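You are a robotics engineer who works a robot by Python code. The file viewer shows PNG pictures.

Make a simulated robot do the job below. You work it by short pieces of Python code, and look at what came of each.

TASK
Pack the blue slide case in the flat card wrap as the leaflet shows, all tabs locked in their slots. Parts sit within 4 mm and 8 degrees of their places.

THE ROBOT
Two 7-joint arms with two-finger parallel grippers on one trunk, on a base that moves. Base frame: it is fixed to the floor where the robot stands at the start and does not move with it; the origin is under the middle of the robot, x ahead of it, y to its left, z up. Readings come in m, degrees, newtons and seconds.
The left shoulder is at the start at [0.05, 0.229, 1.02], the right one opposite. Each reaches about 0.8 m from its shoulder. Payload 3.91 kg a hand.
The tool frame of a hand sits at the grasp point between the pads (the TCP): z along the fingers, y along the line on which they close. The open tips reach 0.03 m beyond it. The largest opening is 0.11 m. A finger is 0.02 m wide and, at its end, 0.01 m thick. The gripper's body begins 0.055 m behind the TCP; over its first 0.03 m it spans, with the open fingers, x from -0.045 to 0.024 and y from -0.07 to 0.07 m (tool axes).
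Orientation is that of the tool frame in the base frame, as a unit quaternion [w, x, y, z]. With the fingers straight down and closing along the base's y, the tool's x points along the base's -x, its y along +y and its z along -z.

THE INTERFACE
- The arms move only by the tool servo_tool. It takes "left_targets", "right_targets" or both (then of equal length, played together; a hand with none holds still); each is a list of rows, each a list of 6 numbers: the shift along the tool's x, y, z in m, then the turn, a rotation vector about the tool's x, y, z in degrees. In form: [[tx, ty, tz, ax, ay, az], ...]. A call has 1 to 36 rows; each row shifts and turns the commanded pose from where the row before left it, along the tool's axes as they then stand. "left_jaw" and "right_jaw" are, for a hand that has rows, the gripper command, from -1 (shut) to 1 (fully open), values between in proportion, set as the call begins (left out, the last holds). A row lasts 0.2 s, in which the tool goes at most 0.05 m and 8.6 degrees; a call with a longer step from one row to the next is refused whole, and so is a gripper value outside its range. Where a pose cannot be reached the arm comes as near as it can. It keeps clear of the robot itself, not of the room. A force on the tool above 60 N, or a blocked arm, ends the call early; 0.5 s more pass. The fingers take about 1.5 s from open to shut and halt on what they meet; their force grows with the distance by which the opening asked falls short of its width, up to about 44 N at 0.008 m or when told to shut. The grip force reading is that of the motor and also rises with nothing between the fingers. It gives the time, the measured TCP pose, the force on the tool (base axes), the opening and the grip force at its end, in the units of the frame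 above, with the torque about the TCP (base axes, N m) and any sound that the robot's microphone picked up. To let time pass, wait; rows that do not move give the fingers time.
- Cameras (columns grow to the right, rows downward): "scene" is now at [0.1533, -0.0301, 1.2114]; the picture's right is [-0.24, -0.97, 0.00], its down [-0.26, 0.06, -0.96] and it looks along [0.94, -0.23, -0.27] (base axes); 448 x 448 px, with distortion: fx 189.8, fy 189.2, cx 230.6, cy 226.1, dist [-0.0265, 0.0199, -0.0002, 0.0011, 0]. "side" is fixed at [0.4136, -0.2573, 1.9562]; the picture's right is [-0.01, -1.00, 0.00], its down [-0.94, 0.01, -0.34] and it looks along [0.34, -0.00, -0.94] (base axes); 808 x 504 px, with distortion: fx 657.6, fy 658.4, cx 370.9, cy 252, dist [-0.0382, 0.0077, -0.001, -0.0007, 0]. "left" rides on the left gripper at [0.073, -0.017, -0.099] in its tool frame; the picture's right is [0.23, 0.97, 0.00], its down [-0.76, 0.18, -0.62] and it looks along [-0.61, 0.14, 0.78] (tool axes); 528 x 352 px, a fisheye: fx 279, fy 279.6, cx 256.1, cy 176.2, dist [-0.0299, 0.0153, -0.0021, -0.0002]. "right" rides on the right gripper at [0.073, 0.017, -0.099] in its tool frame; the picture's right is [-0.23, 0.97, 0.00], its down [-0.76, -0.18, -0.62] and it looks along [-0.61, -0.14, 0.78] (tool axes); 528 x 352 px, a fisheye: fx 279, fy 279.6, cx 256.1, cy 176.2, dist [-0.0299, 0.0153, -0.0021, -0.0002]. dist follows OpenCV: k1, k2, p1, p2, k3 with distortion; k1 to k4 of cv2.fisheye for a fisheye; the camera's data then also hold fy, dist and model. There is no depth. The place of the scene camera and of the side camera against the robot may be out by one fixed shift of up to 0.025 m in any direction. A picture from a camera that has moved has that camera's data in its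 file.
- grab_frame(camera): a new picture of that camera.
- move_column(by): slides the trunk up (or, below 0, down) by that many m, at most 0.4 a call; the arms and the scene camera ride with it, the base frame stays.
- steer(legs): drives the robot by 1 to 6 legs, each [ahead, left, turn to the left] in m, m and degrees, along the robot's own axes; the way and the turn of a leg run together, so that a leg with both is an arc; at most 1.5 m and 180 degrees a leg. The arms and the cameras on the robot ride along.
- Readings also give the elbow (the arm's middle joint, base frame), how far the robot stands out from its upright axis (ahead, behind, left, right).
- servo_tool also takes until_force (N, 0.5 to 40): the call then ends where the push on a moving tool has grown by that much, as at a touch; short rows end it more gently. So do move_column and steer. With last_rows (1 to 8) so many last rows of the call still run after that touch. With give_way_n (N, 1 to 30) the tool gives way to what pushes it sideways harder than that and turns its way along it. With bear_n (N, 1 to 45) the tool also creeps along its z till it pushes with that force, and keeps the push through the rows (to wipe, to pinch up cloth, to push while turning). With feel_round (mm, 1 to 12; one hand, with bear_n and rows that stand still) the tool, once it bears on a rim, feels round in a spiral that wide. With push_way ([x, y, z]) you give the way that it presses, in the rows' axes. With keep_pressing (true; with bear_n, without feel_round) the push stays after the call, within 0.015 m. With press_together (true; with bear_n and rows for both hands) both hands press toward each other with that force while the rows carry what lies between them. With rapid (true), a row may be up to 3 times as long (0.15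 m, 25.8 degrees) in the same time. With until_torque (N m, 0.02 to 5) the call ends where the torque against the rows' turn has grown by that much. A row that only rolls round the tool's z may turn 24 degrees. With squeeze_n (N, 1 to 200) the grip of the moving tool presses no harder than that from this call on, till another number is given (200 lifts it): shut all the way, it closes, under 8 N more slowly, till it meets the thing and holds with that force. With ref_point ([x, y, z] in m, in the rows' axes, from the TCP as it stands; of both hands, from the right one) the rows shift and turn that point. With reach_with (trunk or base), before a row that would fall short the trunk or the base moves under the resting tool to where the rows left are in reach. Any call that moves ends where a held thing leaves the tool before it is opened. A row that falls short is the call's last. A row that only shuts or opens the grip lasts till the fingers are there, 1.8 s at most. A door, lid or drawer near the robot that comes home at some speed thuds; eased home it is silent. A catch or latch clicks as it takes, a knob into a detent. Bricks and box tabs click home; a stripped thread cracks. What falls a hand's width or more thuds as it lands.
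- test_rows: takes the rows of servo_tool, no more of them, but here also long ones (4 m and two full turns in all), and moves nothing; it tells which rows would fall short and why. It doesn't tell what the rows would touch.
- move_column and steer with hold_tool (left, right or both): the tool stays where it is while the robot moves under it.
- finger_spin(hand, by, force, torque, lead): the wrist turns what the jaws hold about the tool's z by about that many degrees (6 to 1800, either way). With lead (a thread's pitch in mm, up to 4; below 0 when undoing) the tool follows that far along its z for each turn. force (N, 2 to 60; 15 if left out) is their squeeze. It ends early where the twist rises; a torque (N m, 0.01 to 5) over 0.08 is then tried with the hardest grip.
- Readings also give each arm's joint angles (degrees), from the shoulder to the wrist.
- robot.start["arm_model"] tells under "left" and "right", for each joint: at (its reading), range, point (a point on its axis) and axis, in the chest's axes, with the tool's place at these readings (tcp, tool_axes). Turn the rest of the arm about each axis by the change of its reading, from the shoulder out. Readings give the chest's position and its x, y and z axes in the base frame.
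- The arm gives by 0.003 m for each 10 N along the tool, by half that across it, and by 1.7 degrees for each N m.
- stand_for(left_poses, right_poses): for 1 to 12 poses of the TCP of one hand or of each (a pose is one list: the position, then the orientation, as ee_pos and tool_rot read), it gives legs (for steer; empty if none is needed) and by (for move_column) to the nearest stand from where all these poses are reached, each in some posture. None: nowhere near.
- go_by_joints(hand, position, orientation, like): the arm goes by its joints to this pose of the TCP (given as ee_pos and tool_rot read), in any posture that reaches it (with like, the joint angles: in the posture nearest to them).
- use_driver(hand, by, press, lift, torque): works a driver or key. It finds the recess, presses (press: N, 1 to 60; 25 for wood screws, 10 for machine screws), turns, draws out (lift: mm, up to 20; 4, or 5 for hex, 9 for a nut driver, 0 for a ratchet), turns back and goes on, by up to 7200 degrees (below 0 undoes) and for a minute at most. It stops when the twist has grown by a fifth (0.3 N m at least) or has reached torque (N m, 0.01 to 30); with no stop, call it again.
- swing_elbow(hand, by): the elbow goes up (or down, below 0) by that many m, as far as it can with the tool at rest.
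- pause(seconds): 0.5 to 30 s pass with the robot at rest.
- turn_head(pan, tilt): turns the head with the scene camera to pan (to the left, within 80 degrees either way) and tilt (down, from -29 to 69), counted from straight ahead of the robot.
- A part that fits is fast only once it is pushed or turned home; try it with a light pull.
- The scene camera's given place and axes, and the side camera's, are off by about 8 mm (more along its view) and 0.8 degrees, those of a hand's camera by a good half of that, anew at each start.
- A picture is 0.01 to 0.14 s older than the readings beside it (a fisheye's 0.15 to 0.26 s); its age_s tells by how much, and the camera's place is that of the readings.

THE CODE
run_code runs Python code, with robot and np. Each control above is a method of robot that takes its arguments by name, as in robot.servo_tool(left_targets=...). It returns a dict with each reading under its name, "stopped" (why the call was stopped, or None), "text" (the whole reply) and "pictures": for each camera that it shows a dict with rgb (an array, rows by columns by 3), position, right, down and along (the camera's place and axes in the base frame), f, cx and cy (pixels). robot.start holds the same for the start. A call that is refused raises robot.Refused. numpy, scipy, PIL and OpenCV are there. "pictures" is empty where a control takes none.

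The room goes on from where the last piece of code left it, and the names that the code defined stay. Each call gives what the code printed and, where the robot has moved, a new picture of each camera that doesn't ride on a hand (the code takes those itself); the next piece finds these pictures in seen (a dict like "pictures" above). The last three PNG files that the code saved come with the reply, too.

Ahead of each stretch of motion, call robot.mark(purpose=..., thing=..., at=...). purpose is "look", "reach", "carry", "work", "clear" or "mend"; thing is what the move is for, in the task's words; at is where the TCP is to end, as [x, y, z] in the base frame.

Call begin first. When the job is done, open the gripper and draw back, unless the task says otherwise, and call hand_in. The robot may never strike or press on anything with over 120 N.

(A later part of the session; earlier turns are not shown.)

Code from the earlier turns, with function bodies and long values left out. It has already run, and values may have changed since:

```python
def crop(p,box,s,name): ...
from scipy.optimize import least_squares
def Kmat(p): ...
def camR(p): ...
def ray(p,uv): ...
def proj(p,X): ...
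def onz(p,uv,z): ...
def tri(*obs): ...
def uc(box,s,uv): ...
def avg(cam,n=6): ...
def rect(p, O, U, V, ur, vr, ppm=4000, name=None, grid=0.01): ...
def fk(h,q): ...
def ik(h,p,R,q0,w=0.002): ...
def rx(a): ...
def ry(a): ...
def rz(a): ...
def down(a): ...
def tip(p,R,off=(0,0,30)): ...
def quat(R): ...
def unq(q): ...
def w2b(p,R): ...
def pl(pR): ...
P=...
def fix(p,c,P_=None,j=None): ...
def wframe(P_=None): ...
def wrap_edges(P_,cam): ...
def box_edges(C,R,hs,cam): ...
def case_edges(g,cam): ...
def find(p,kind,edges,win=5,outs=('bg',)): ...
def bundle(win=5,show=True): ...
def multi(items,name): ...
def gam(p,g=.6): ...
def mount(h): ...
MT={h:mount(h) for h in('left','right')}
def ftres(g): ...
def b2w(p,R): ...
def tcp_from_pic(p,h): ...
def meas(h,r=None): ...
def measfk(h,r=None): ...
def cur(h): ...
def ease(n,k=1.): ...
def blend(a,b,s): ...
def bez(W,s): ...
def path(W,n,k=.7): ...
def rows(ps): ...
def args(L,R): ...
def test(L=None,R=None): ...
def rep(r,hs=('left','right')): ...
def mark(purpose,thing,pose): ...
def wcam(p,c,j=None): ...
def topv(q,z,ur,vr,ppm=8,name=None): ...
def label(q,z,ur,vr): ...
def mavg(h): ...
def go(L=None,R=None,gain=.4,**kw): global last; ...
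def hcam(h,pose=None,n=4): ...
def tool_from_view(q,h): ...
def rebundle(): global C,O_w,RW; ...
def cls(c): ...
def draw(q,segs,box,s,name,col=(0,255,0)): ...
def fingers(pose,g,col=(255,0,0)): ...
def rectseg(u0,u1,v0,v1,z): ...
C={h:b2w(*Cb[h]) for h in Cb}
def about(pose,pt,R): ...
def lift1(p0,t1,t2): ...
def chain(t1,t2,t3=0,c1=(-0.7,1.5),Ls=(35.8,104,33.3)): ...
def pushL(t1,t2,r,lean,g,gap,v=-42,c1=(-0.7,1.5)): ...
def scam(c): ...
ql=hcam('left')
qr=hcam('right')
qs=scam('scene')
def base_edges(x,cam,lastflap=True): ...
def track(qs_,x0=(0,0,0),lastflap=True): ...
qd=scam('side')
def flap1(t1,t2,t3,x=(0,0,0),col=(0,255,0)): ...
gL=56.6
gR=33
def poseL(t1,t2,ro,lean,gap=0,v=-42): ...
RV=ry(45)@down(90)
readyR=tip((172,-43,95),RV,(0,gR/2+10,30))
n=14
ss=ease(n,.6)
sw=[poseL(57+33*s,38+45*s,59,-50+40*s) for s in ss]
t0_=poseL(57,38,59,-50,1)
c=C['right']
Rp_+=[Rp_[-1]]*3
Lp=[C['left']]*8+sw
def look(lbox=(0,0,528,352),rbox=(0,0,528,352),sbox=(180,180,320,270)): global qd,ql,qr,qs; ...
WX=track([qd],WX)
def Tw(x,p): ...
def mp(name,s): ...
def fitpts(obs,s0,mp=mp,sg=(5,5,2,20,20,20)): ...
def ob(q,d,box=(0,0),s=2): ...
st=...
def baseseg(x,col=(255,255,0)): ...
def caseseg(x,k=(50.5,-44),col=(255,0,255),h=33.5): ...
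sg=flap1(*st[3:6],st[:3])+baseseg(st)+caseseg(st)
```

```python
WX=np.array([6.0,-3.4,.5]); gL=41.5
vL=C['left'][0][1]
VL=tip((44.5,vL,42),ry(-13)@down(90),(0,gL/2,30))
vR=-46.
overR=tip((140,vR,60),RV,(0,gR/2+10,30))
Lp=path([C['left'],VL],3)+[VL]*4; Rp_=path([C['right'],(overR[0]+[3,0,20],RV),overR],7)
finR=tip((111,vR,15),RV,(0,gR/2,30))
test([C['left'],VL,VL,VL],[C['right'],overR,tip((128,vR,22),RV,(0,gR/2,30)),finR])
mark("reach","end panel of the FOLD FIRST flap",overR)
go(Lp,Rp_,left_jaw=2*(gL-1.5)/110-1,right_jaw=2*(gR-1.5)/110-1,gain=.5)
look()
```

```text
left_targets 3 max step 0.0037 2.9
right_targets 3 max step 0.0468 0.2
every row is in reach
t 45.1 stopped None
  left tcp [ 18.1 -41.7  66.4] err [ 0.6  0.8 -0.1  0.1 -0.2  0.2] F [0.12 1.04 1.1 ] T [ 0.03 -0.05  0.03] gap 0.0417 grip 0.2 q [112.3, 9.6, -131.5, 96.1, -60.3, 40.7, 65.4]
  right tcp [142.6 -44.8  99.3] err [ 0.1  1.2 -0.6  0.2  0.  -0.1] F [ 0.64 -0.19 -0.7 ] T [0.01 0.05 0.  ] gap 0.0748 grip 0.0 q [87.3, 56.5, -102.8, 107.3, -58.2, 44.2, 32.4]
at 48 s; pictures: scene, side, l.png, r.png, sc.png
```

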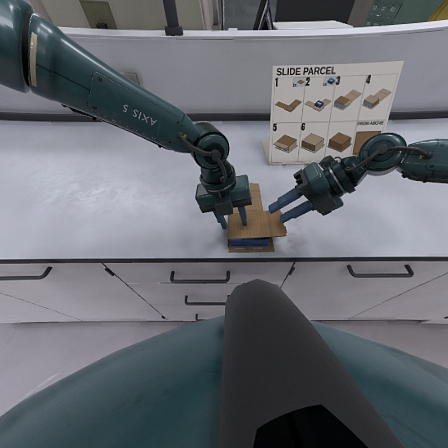

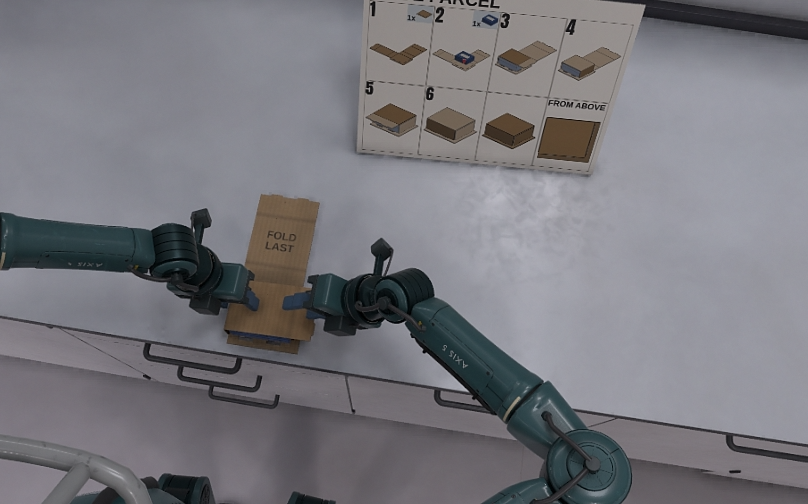

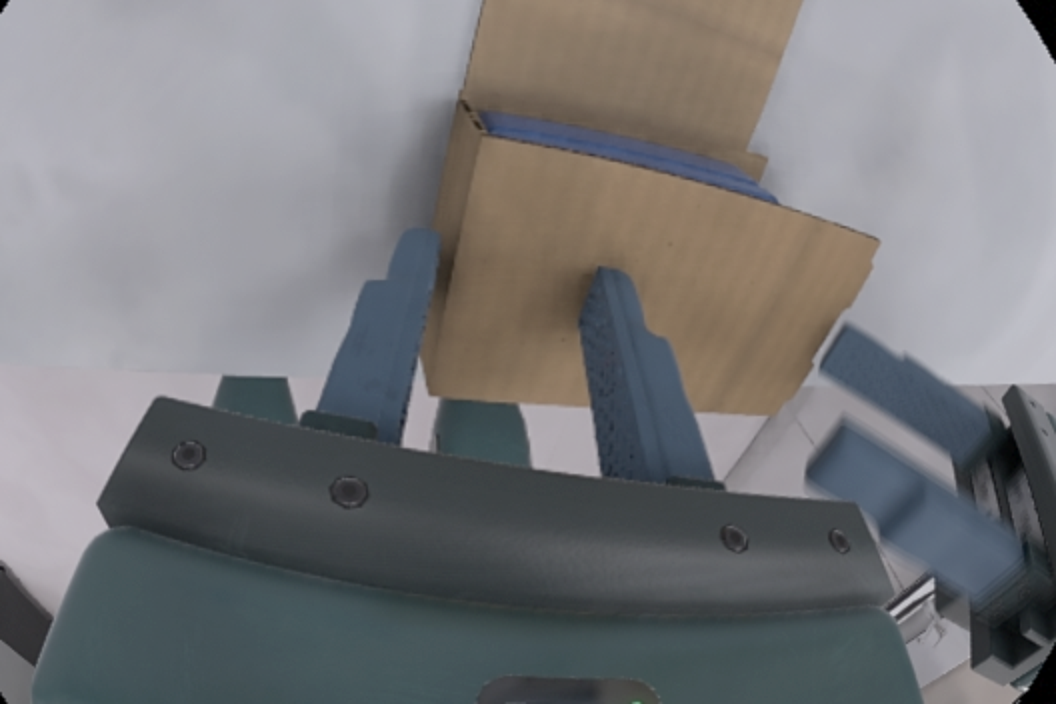

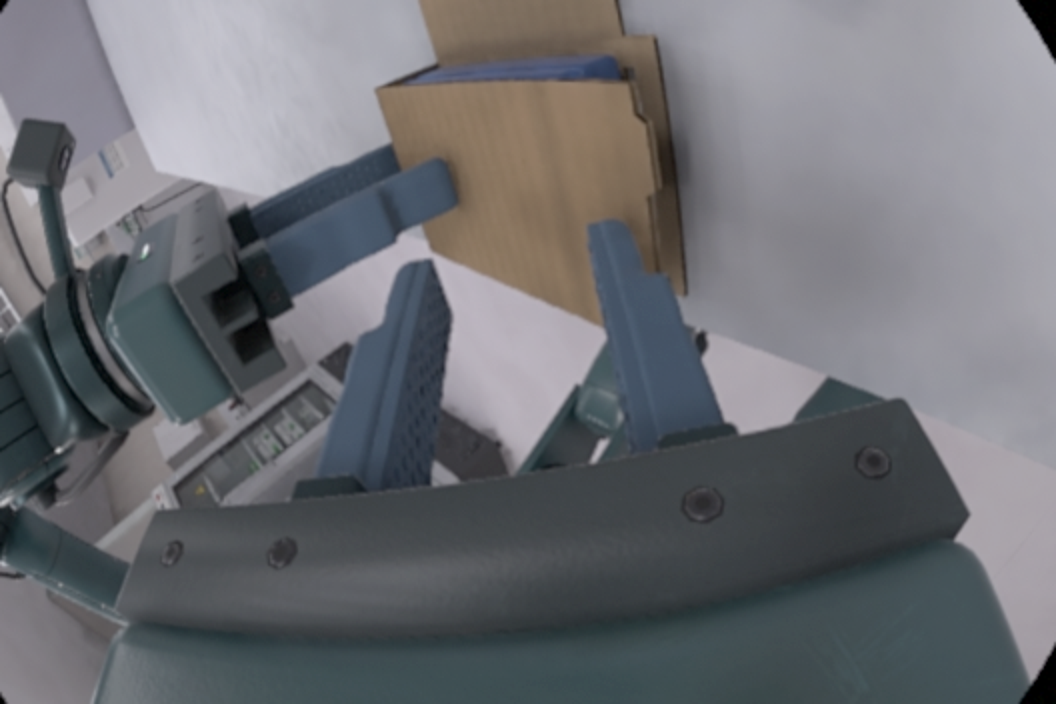

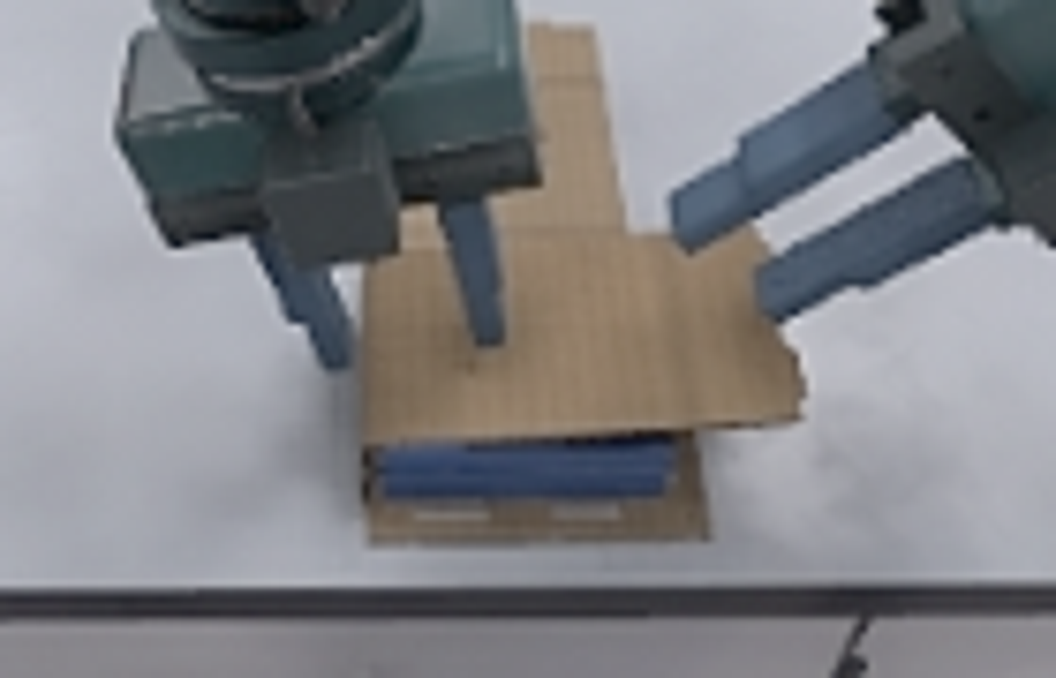

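```python
ql=hcam('left')
st=fitpts(ob(ql,dict(bFR=(767,157),c2F=(483,135),c2N=(429,395),eF=(880,240),eN=(769,416)))+ob(qr,dict(bFR=(654,35),bNR=(686,294),c2F=(375,89),eF=(628,82))),np.r_[WX,92,83,0])
m=fix(MT['right'],'right')
for uv in[(431,259),(588,225)]: print(onz(m,uc((0,0),2,uv),P['fz']/1000)*1000)
sg=flap1(*st[3:6],st[:3])+baseseg(st)
draw(ql,sg+fingers(C['right'],gR),(190,30,500,260),4,'l.png');
print(robot.grab_frame(camera='left').keys())
```

```text
[ 7.5 -3.1  0.2 91.9 83.2 -0.4  0.3  0.  -0.2 -0.4 -0.1  0.6] res [ 0.4 -0.2 -0.2  0.2  0.1 -0.  -1.   0.1  1.6 -0.3  0.  -0.7 -0.5  0.6  0.2 -1.1 -0.1  0.6]
[  8.9467 -20.4753  26.5849]
[ 9.2241 20.4724 26.5849]
dict_keys(['stopped', 'text', 'taken', 'pictures'])
at 48 s; pictures: l.png
```

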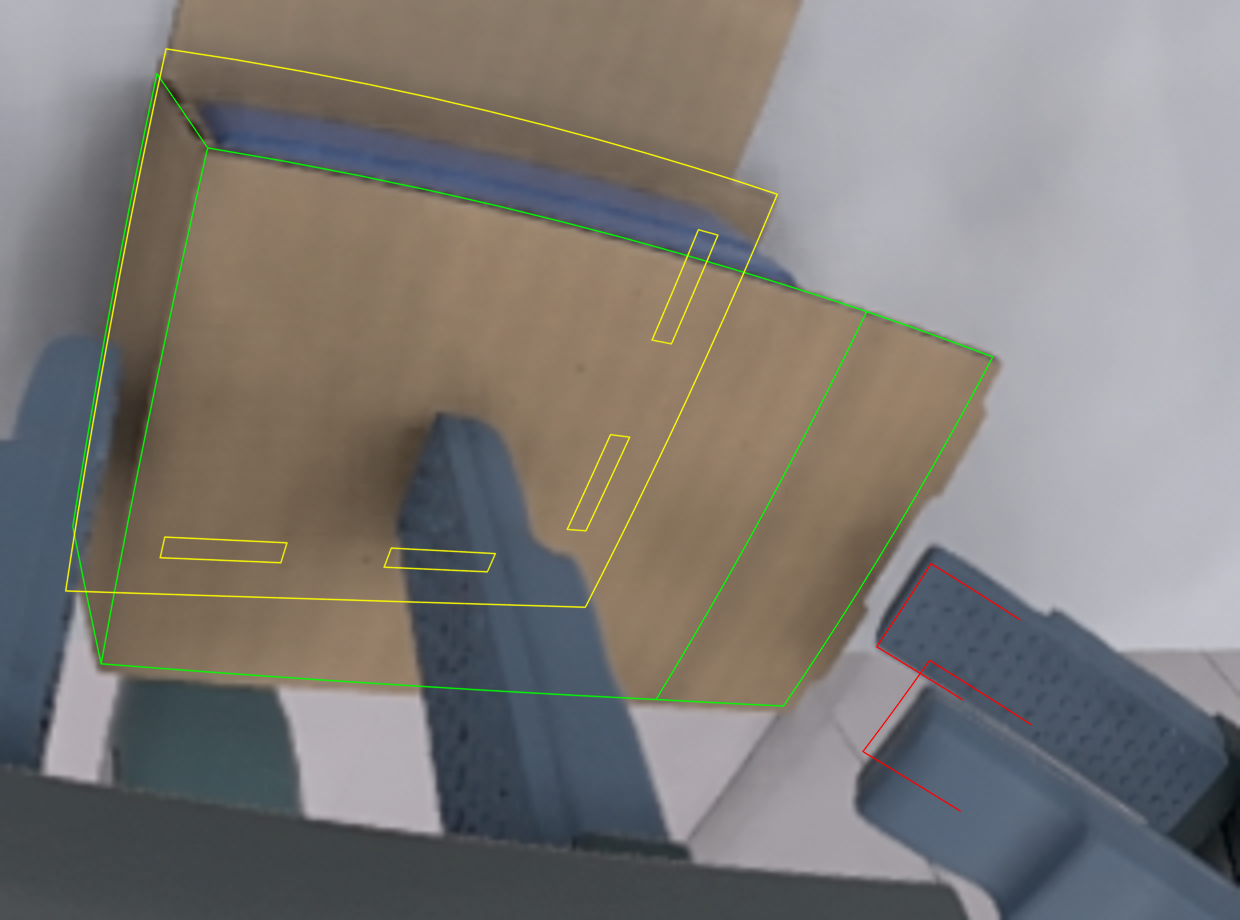

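```python
vR=C['right'][0][1]
def outer(phi,d=29.5,c3=(112,35)):
    f=np.radians(phi); return tip((c3[0]+d*np.sin(f)+1.4*np.cos(f),vR,c3[1]-d*np.cos(f)+1.4*np.sin(f)),RV,(0,gR/2+10,30))
def inner(u,z): return tip((u,vR,z),RV,(0,gR/2,30))
Rp_=[C['right']]+[outer(90,c3=(u,z)) for u,z in((110.7,55),(111,50),(111.4,45),(111.8,40),(112,35))]+[outer(f) for f in(81,72,63,55,48)]+[inner(124.5,22.7),inner(121.5,22.7)]
mark("work","end panel of the FOLD FIRST flap",inner(112.5,16))
go(R=Rp_,right_jaw=2*(gR-1.5)/110-1,squeeze_n=200,gain=.4)
look(lbox=(190,30,500,260),rbox=(150,0,420,200),sbox=(205,190,315,265))
```

```text
t 50.7 stopped None
  left tcp [ 16.2 -42.2  65.9] err None F [-3.74 -0.67 -0.1 ] T [ 0.    0.11 -0.02] gap 0.0392 grip 1.7 q [112.4, 9.4, -131.6, 96.1, -60.2, 41.1, 65.5]
  right tcp [131.6 -46.2  56.6] err [ 0.6 -0.8  1.   0.2 -0.2 -0.1] F [ 3.19 -0.24  2.3 ] T [ 0.   -0.08  0.03] gap 0.0312 grip 0.9 q [83.5, 53.1, -105.8, 104.6, -59.2, 39.1, 29.6]
at 51 s; pictures: scene, side, l.png, r.png, sc.png
```

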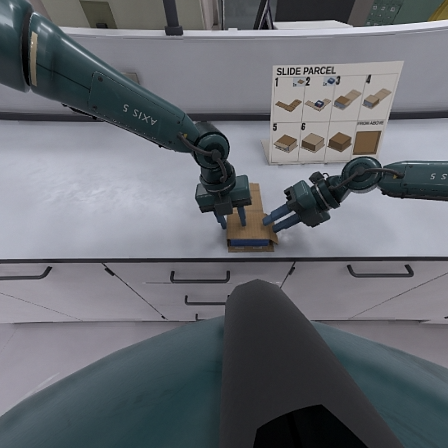

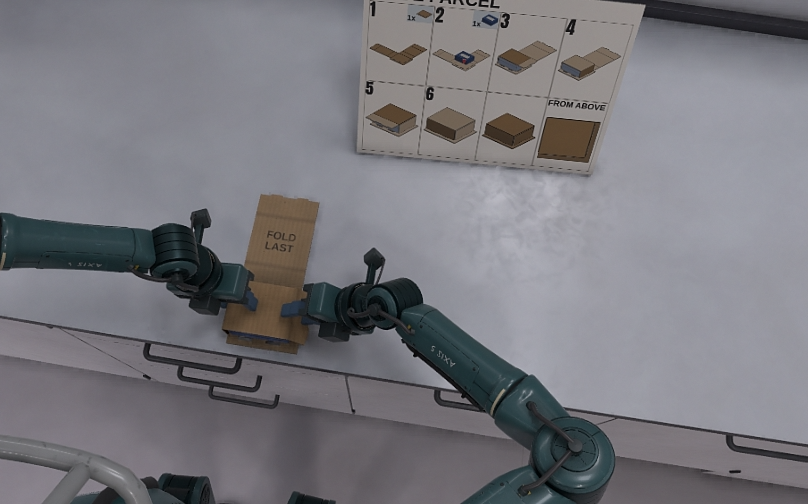

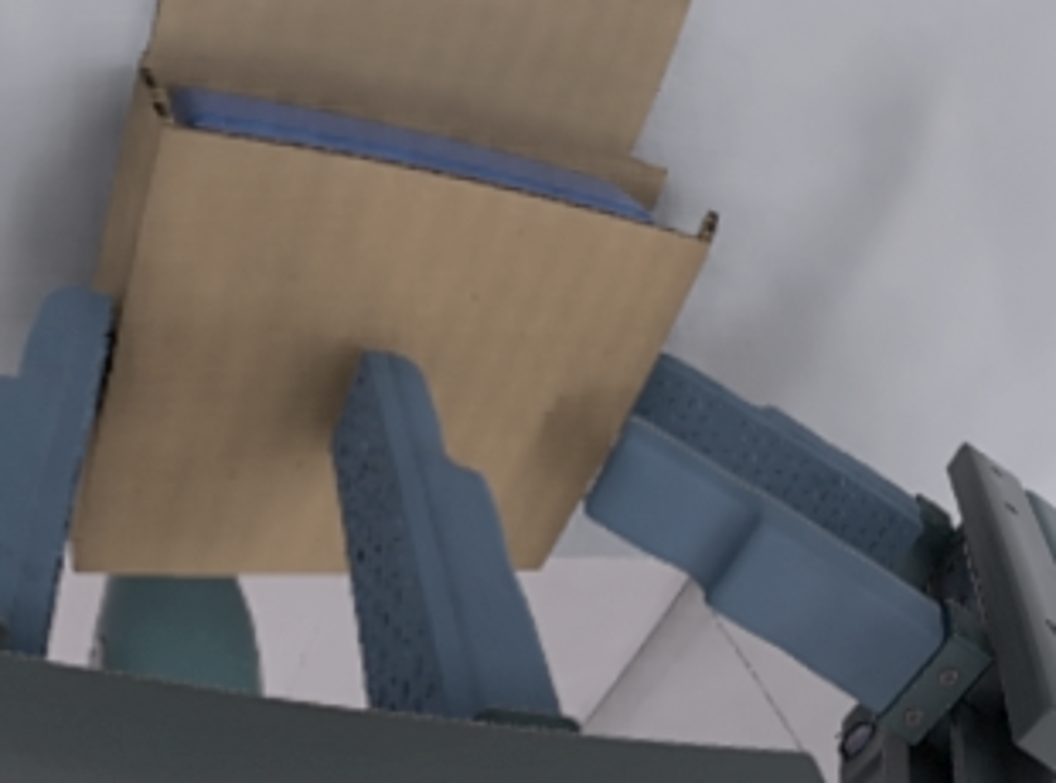

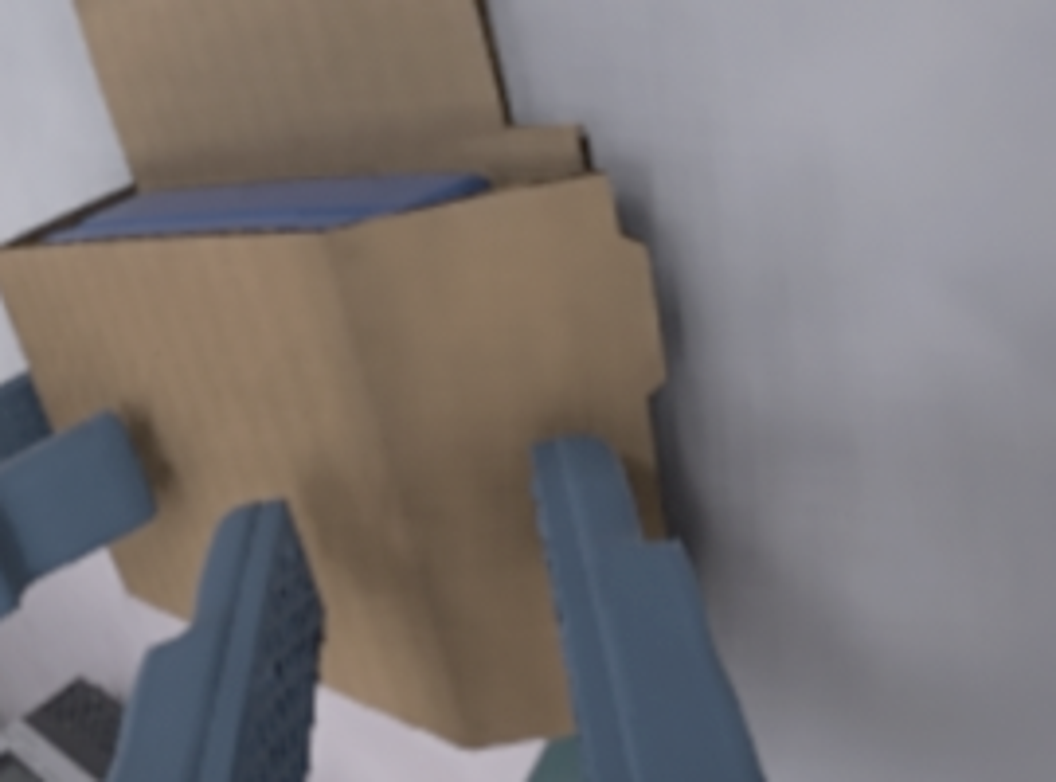

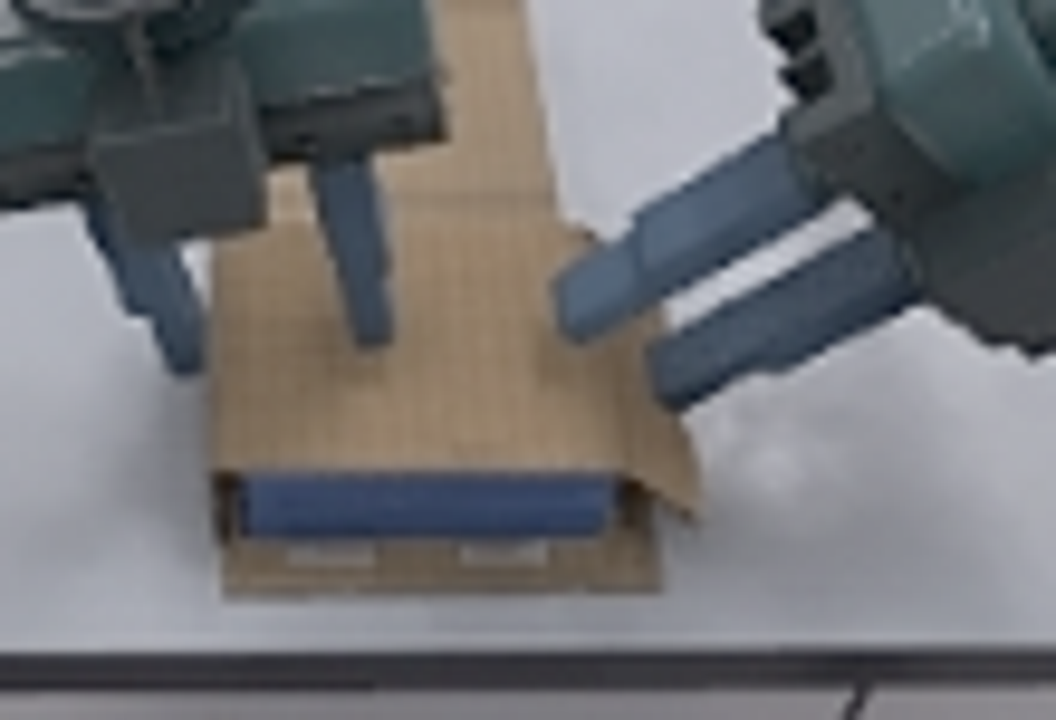

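```python
gL,gR=39.2,31.2
C['left']=blend(C['left'],mavg('left'),.8); ql=hcam('left')
st=fitpts(ob(ql,dict(bFR=(666,171),c2F=(168,125),c2N=(80,573),c3F=(709,243),c3N=(540,568),eF=(718,212)),(190,30),1056/310)+ob(qr,dict(bFR=(579,124),c3F=(325,232),c3N=(472,749),eF=(604,173)),(150,0),1056/270),np.r_[st[:3],90,90,55])
ch=chain(*st[3:6],Ls=(35.8,104,36.3)); print([c+[st[0],0] for c in ch]); print(C['right'][0]+C['right'][1]@[0,gR/2,30], C['left'][0]+C['left'][1]@[0,-gL/2,30],C['left'][0]+C['left'][1]@[0,gL/2,30])
sg=flap1(*st[3:6],st[:3])+baseseg(st)
draw(qr,sg+fingers(C['right'],gR),(140,0,360,200),5,'r.png');
for a,b in(((709,243),(325,232)),((540,568),(472,749)),((718,212),(604,173)),((666,171),(579,124))): print(tri((ql,uc((190,30),1056/310,a)),(qr,uc((150,0),1056/270,b))))
```

```text
[ 6.3 -3.2  0.3 88.5 92.6 44.7 -0.2 -0.3 -0.3  0.3  0.3  0.4] res [ 0.5 -1.1  0.2  0.7 -0.2 -0.3 -0.1 -0.3 -0.2  0.3 -0.3  0.2 -0.1 -0.5 -0.2  0.2 -0.2  0.1  0.7  0. ]
[array([5.6085, 1.5   ]), array([ 4.6683, 37.2877]), array([108.6499,  35.3295]), array([133.9493,   9.2982])]
[121.1349 -45.67    23.7169] [  4.0224 -42.2047  32.4008] [ 42.2525 -42.047   41.0651]
(array([ 0.1093, -0.0037,  0.0369]), [0.0, 0.0])
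(array([ 0.1096, -0.0872,  0.0368]), [0.0, 0.0])
(array([ 0.133 , -0.0033,  0.013 ]), [0.0003, 0.0003])
(array([0.1226, 0.0001, 0.003 ]), [0.0002, 0.0002])
at 51 s; pictures: r.png
```

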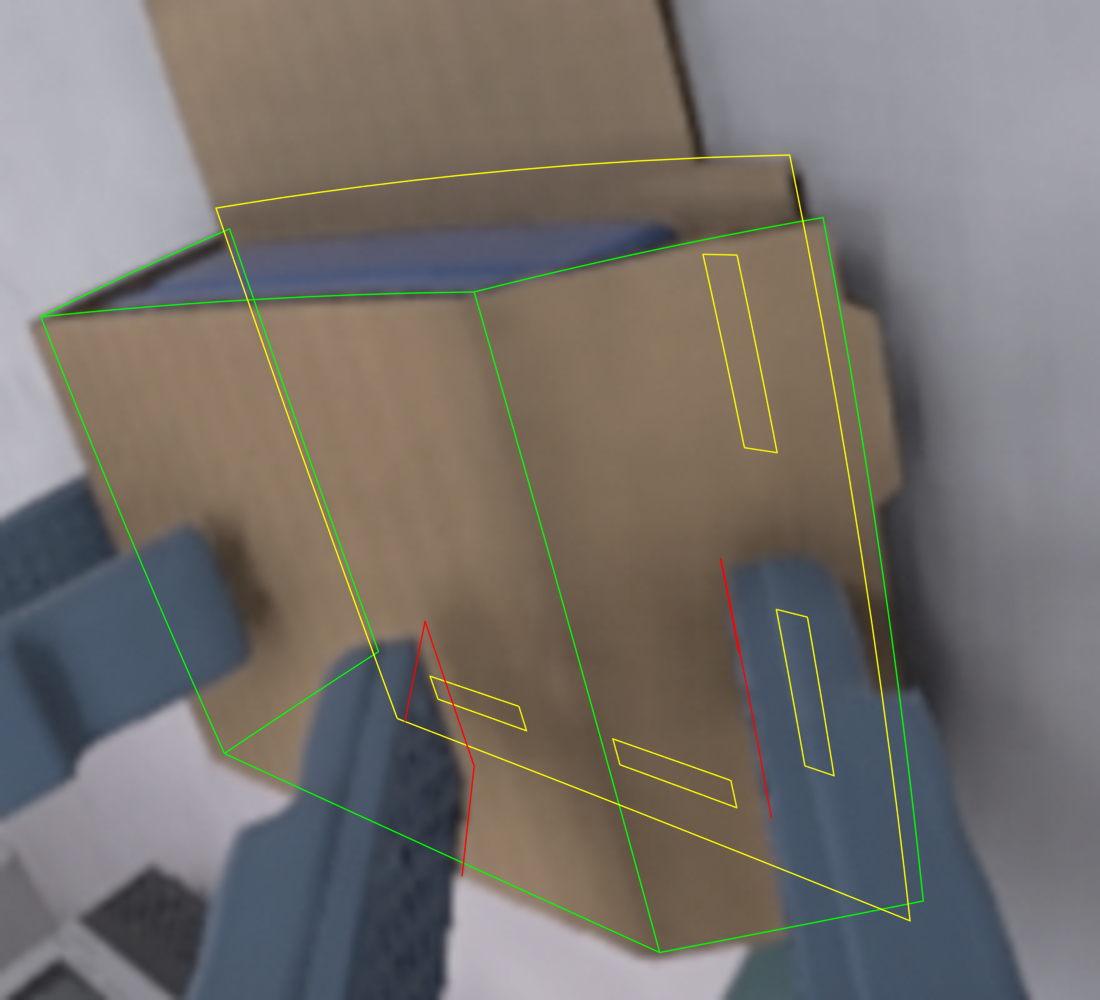

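```python
c=C['right']; k0=c[0]+c[1]@[0,gR/2,30]; print(k0)
def relR(u,z): return (c[0]+[u-k0[0],0,z-k0[2]],c[1])
Rp_=[c]+[relR(*p) for p in((121.2,21.5),(120.2,19.7),(119,20.7),(117.7,21.8),(116,22.2),(114,22.2))]
go(R=Rp_,gain=.4)
look(lbox=(190,30,500,260),rbox=(150,0,420,200),sbox=(205,190,315,265))
```

```text
[121.1349 -45.67    23.7169]
t 52.4 stopped None
  left tcp [ 15.2 -42.   65.5] err None F [-5.18 -0.02  0.1 ] T [-0.02  0.18 -0.03] gap 0.0398 grip 2.8 q [112.4, 9.4, -131.7, 96.1, -60.3, 41.2, 65.5]
  right tcp [126.3 -45.6  53.2] err [ 2.1  0.1 -1.3  0.  -0.4 -0.2] F [6.13 0.39 0.4 ] T [ 0.01 -0.21 -0.01] gap 0.0314 grip 3.0 q [83.5, 52.1, -106.2, 104.6, -60.0, 38.4, 30.9]
at 52 s; pictures: scene, side, l.png, r.png, sc.png
```

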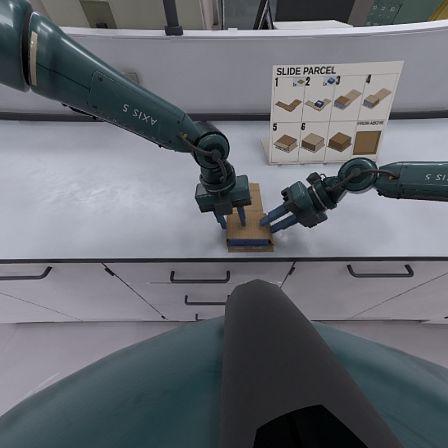

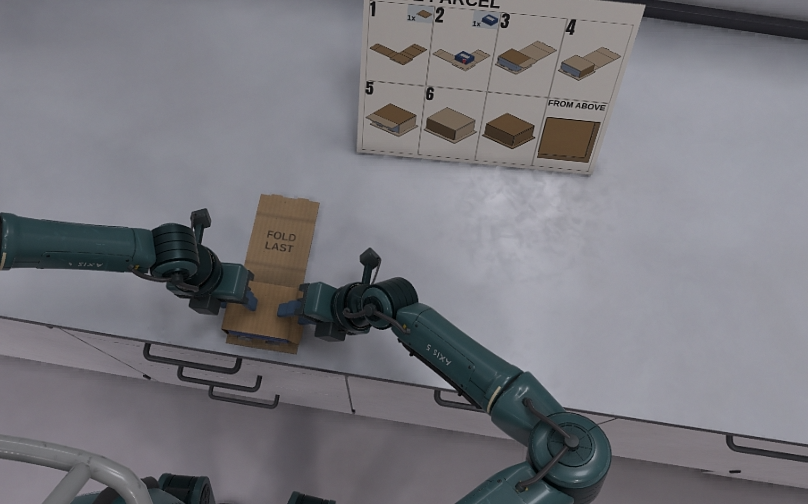

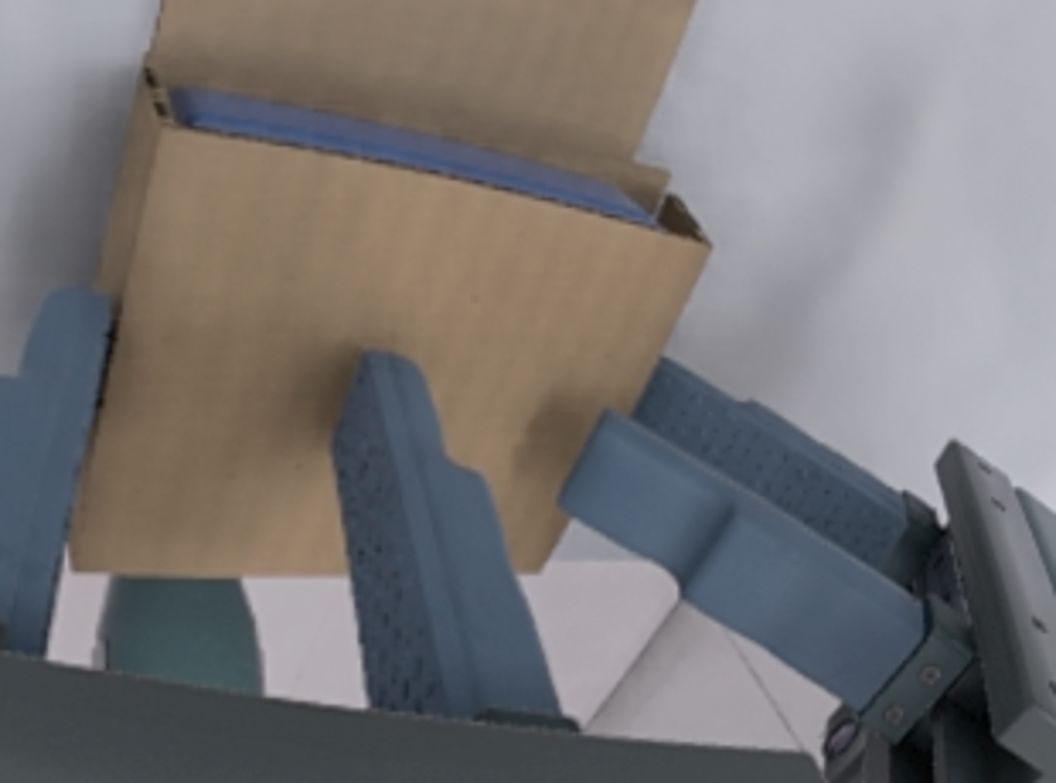

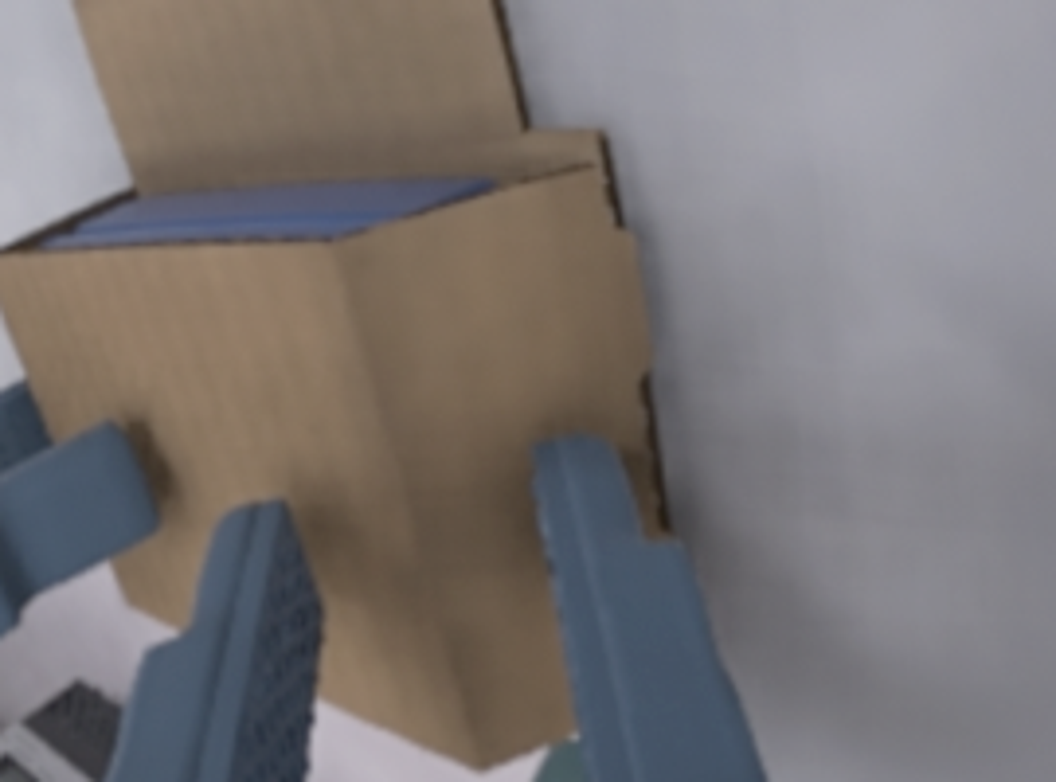

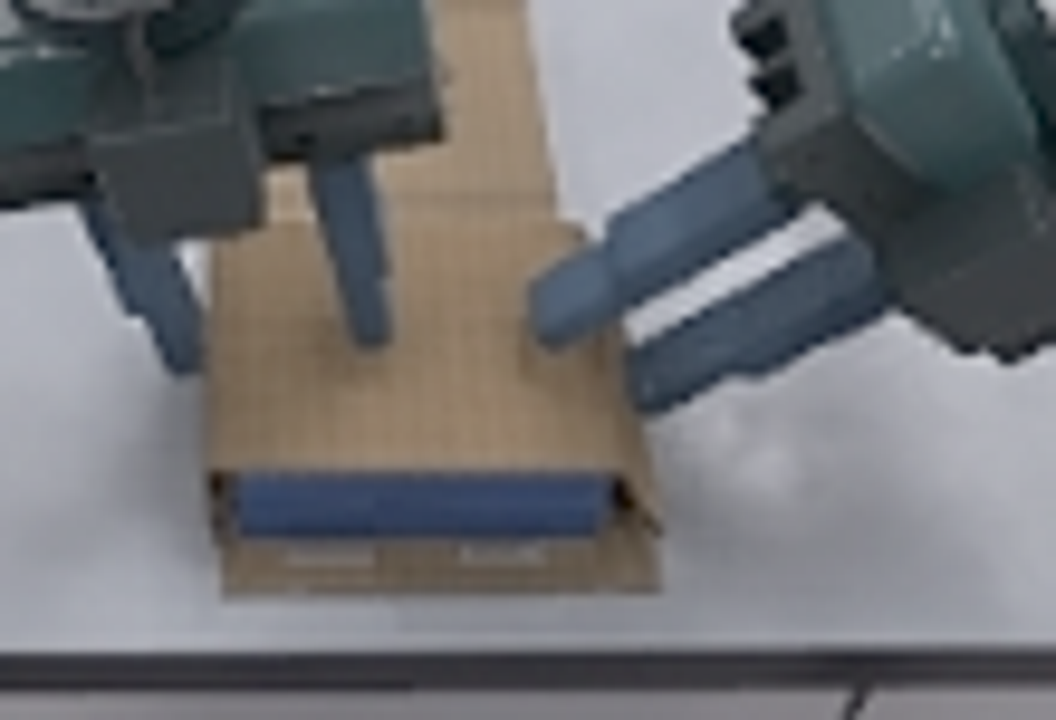

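```python
for h in C: C[h]=blend(C[h],mavg(h),.6)
ql=hcam('left',n=8);qr=hcam('right',n=8)
st=fitpts(ob(ql,dict(bFR=(670,173),c2F=(168,125),c2N=(77,572),c3F=(711,247),c3N=(540,573),eF=(676,196)),(190,30),1056/310)+ob(qr,dict(bFR=(597,129),c3F=(333,241),c3N=(481,770),eF=(594,167)),(150,0),1056/270),np.r_[st[:3],90,90,65])
ch=chain(*st[3:6],Ls=(35.8,104,36.3)); print([c+[st[0],0] for c in ch]); print(C['right'][0]+C['right'][1]@[0,gR/2,30])
multi([(gam(qr),(270,20,340,130),9),(gam(ql),(360,65,410,115),12)],'r.png')
```

```text
[ 5.7 -2.8 -0.1 88.1 92.8 64.2 -0.2 -0.1 -0.4  0.2  0.1  0.5] res [ 0.1 -0.6  0.4  0.5 -0.1  0.1  0.  -0.2 -0.4  0.2 -0.2 -0.2  0.1 -0.3 -0.2  0.5 -0.5  0.   0.7 -0.2]
[array([4.9868, 1.5   ]), array([ 3.7889, 37.28  ]), array([107.7763,  35.6603]), array([123.0823,   2.745 ])]
[115.7656 -45.542   21.179 ]
at 52 s; pictures: r.png
```

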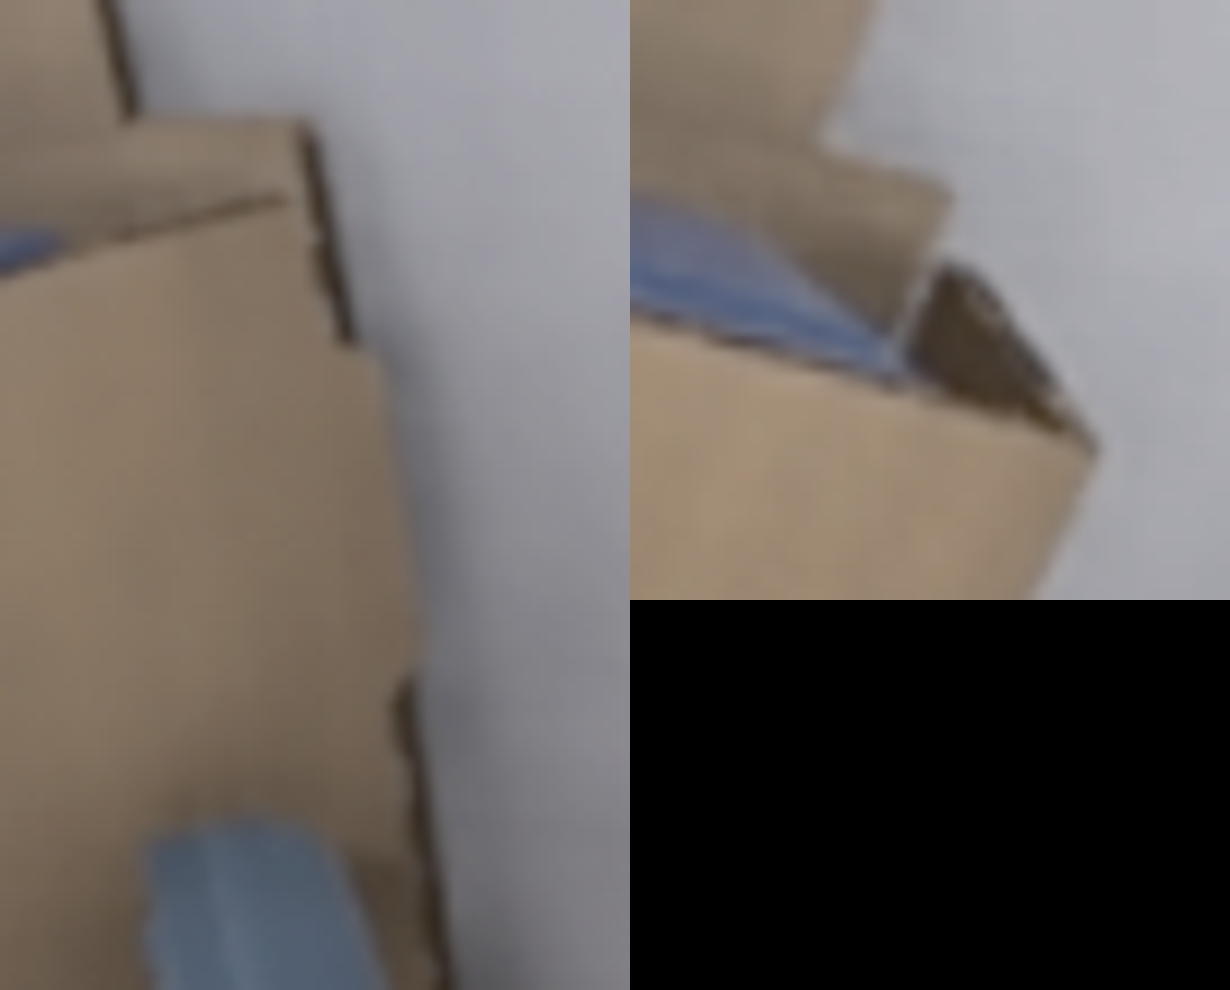

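```python
def steps(h,ds):
    c=C[h]; return [c]+[(c[0]+np.array(d,float),c[1]) for d in ds]
go(R=steps('right',[(0.2,0,1.5),(0.2,0,3),(-0.5,0,4),(-2,0,4),(-3.5,0,3.5)]),gain=.6)
look(lbox=(190,30,500,260),rbox=(150,0,420,200),sbox=(205,190,315,265))
```

```text
t 53.6 stopped None
  left tcp [ 15.4 -41.7  65.5] err None F [-4.63 -0.22 -0.5 ] T [0.01 0.13 0.02] gap 0.0394 grip 2.1 q [112.4, 9.4, -131.7, 96.0, -60.3, 41.1, 65.5]
  right tcp [121.9 -45.8  57.2] err [-0.3 -0.2  0.2 -0.  -0.   0.1] F [ 4.13 -0.37 -0.7 ] T [-0.01 -0.12 -0.02] gap 0.0312 grip 1.5 q [84.1, 51.7, -106.2, 105.0, -60.3, 38.4, 31.9]
at 54 s; pictures: scene, side, l.png, r.png, sc.png
```

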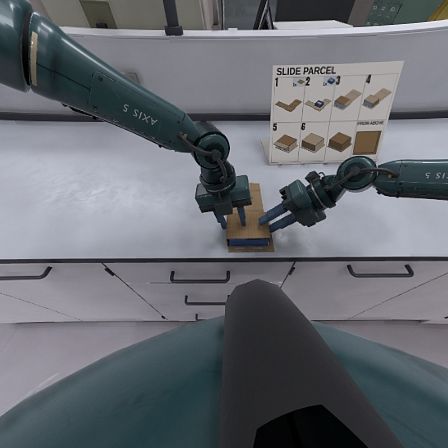

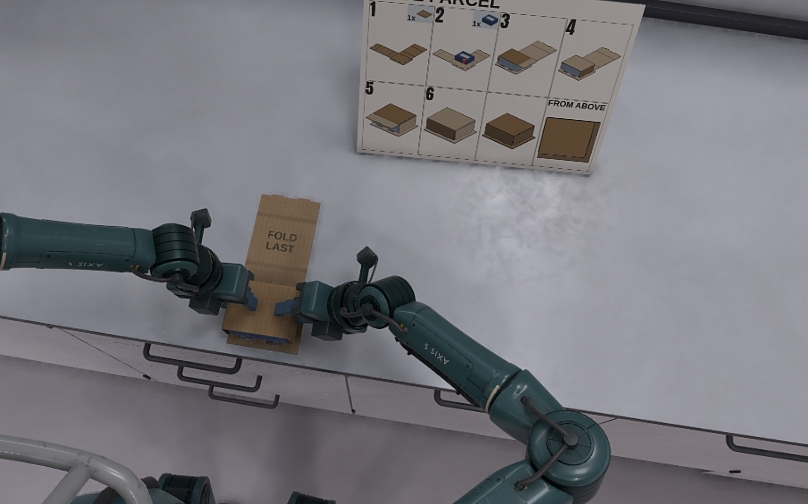

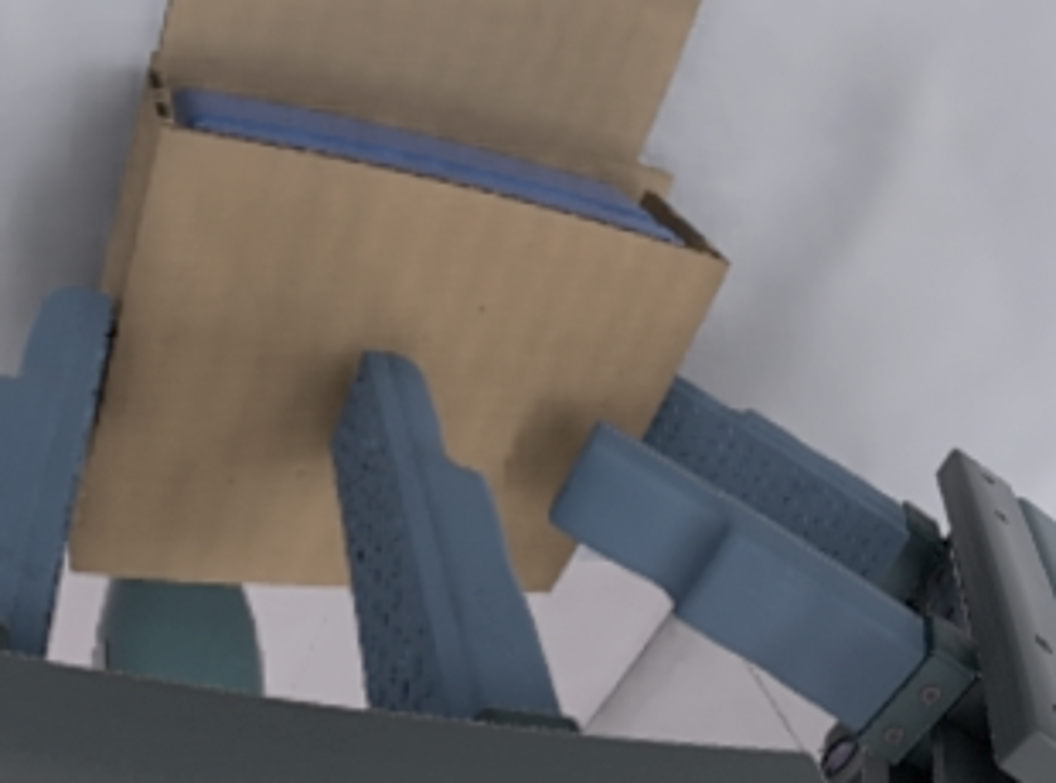

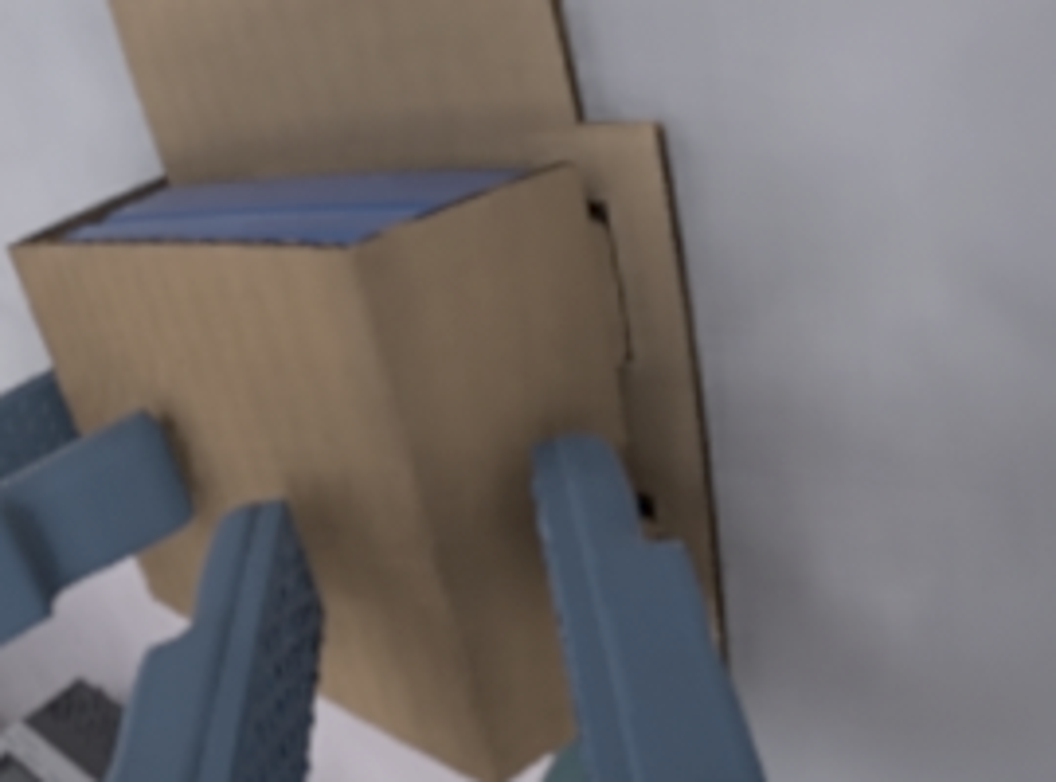

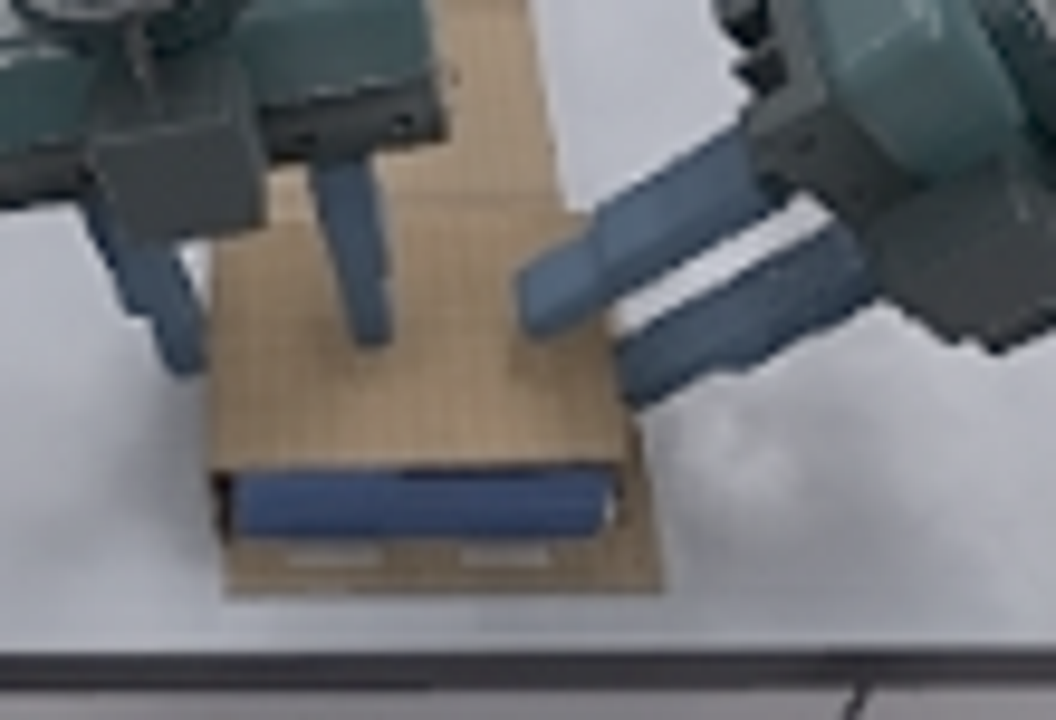

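```python
st=fitpts(ob(ql,dict(bFR=(673,176),c2F=(168,126),c2N=(77,571),c3F=(729,263),c3N=(550,592),eF=(650,193)),(190,30),1056/310)+ob(qr,dict(bFR=(657,122),c2F=(12,247),c3F=(352,247),c3N=(500,786),eF=(574,164)),(150,0),1056/270),np.r_[st[:3],88,90,85])
ch=chain(*st[3:6],Ls=(35.8,104,36.3)); print([c+[st[0],0] for c in ch],'slot',st[0]+103.75); print(C['right'][0]+C['right'][1]@[0,gR/2,30])
draw(qr,baseseg(st)+caseseg(st),(240,20,350,140),9,'r.png'); draw(ql,caseseg(st),(220,40,410,120),7,'l.png');
```

```text
[ 7.5 -3.  -0.1 86.3 91.4 85.3  0.2 -0.1 -0.3 -0.3  0.1  1.4] res [ 0.2 -0.7  0.6  0.6 -0.   0.4 -0.3 -0.2 -0.4  0.  -0.1 -0.6 -0.  -0.1  0.1 -0.5 -0.   0.5 -1.   0.2  0.2 -0.2]
[array([6.8242, 1.5   ]), array([ 4.501 , 37.2245]), array([108.4167,  41.4118]), array([112.8697,   5.3859])] slot 111.27424123598541
[112.0749 -45.6543  24.8097]
at 54 s; pictures: r.png, l.png
```

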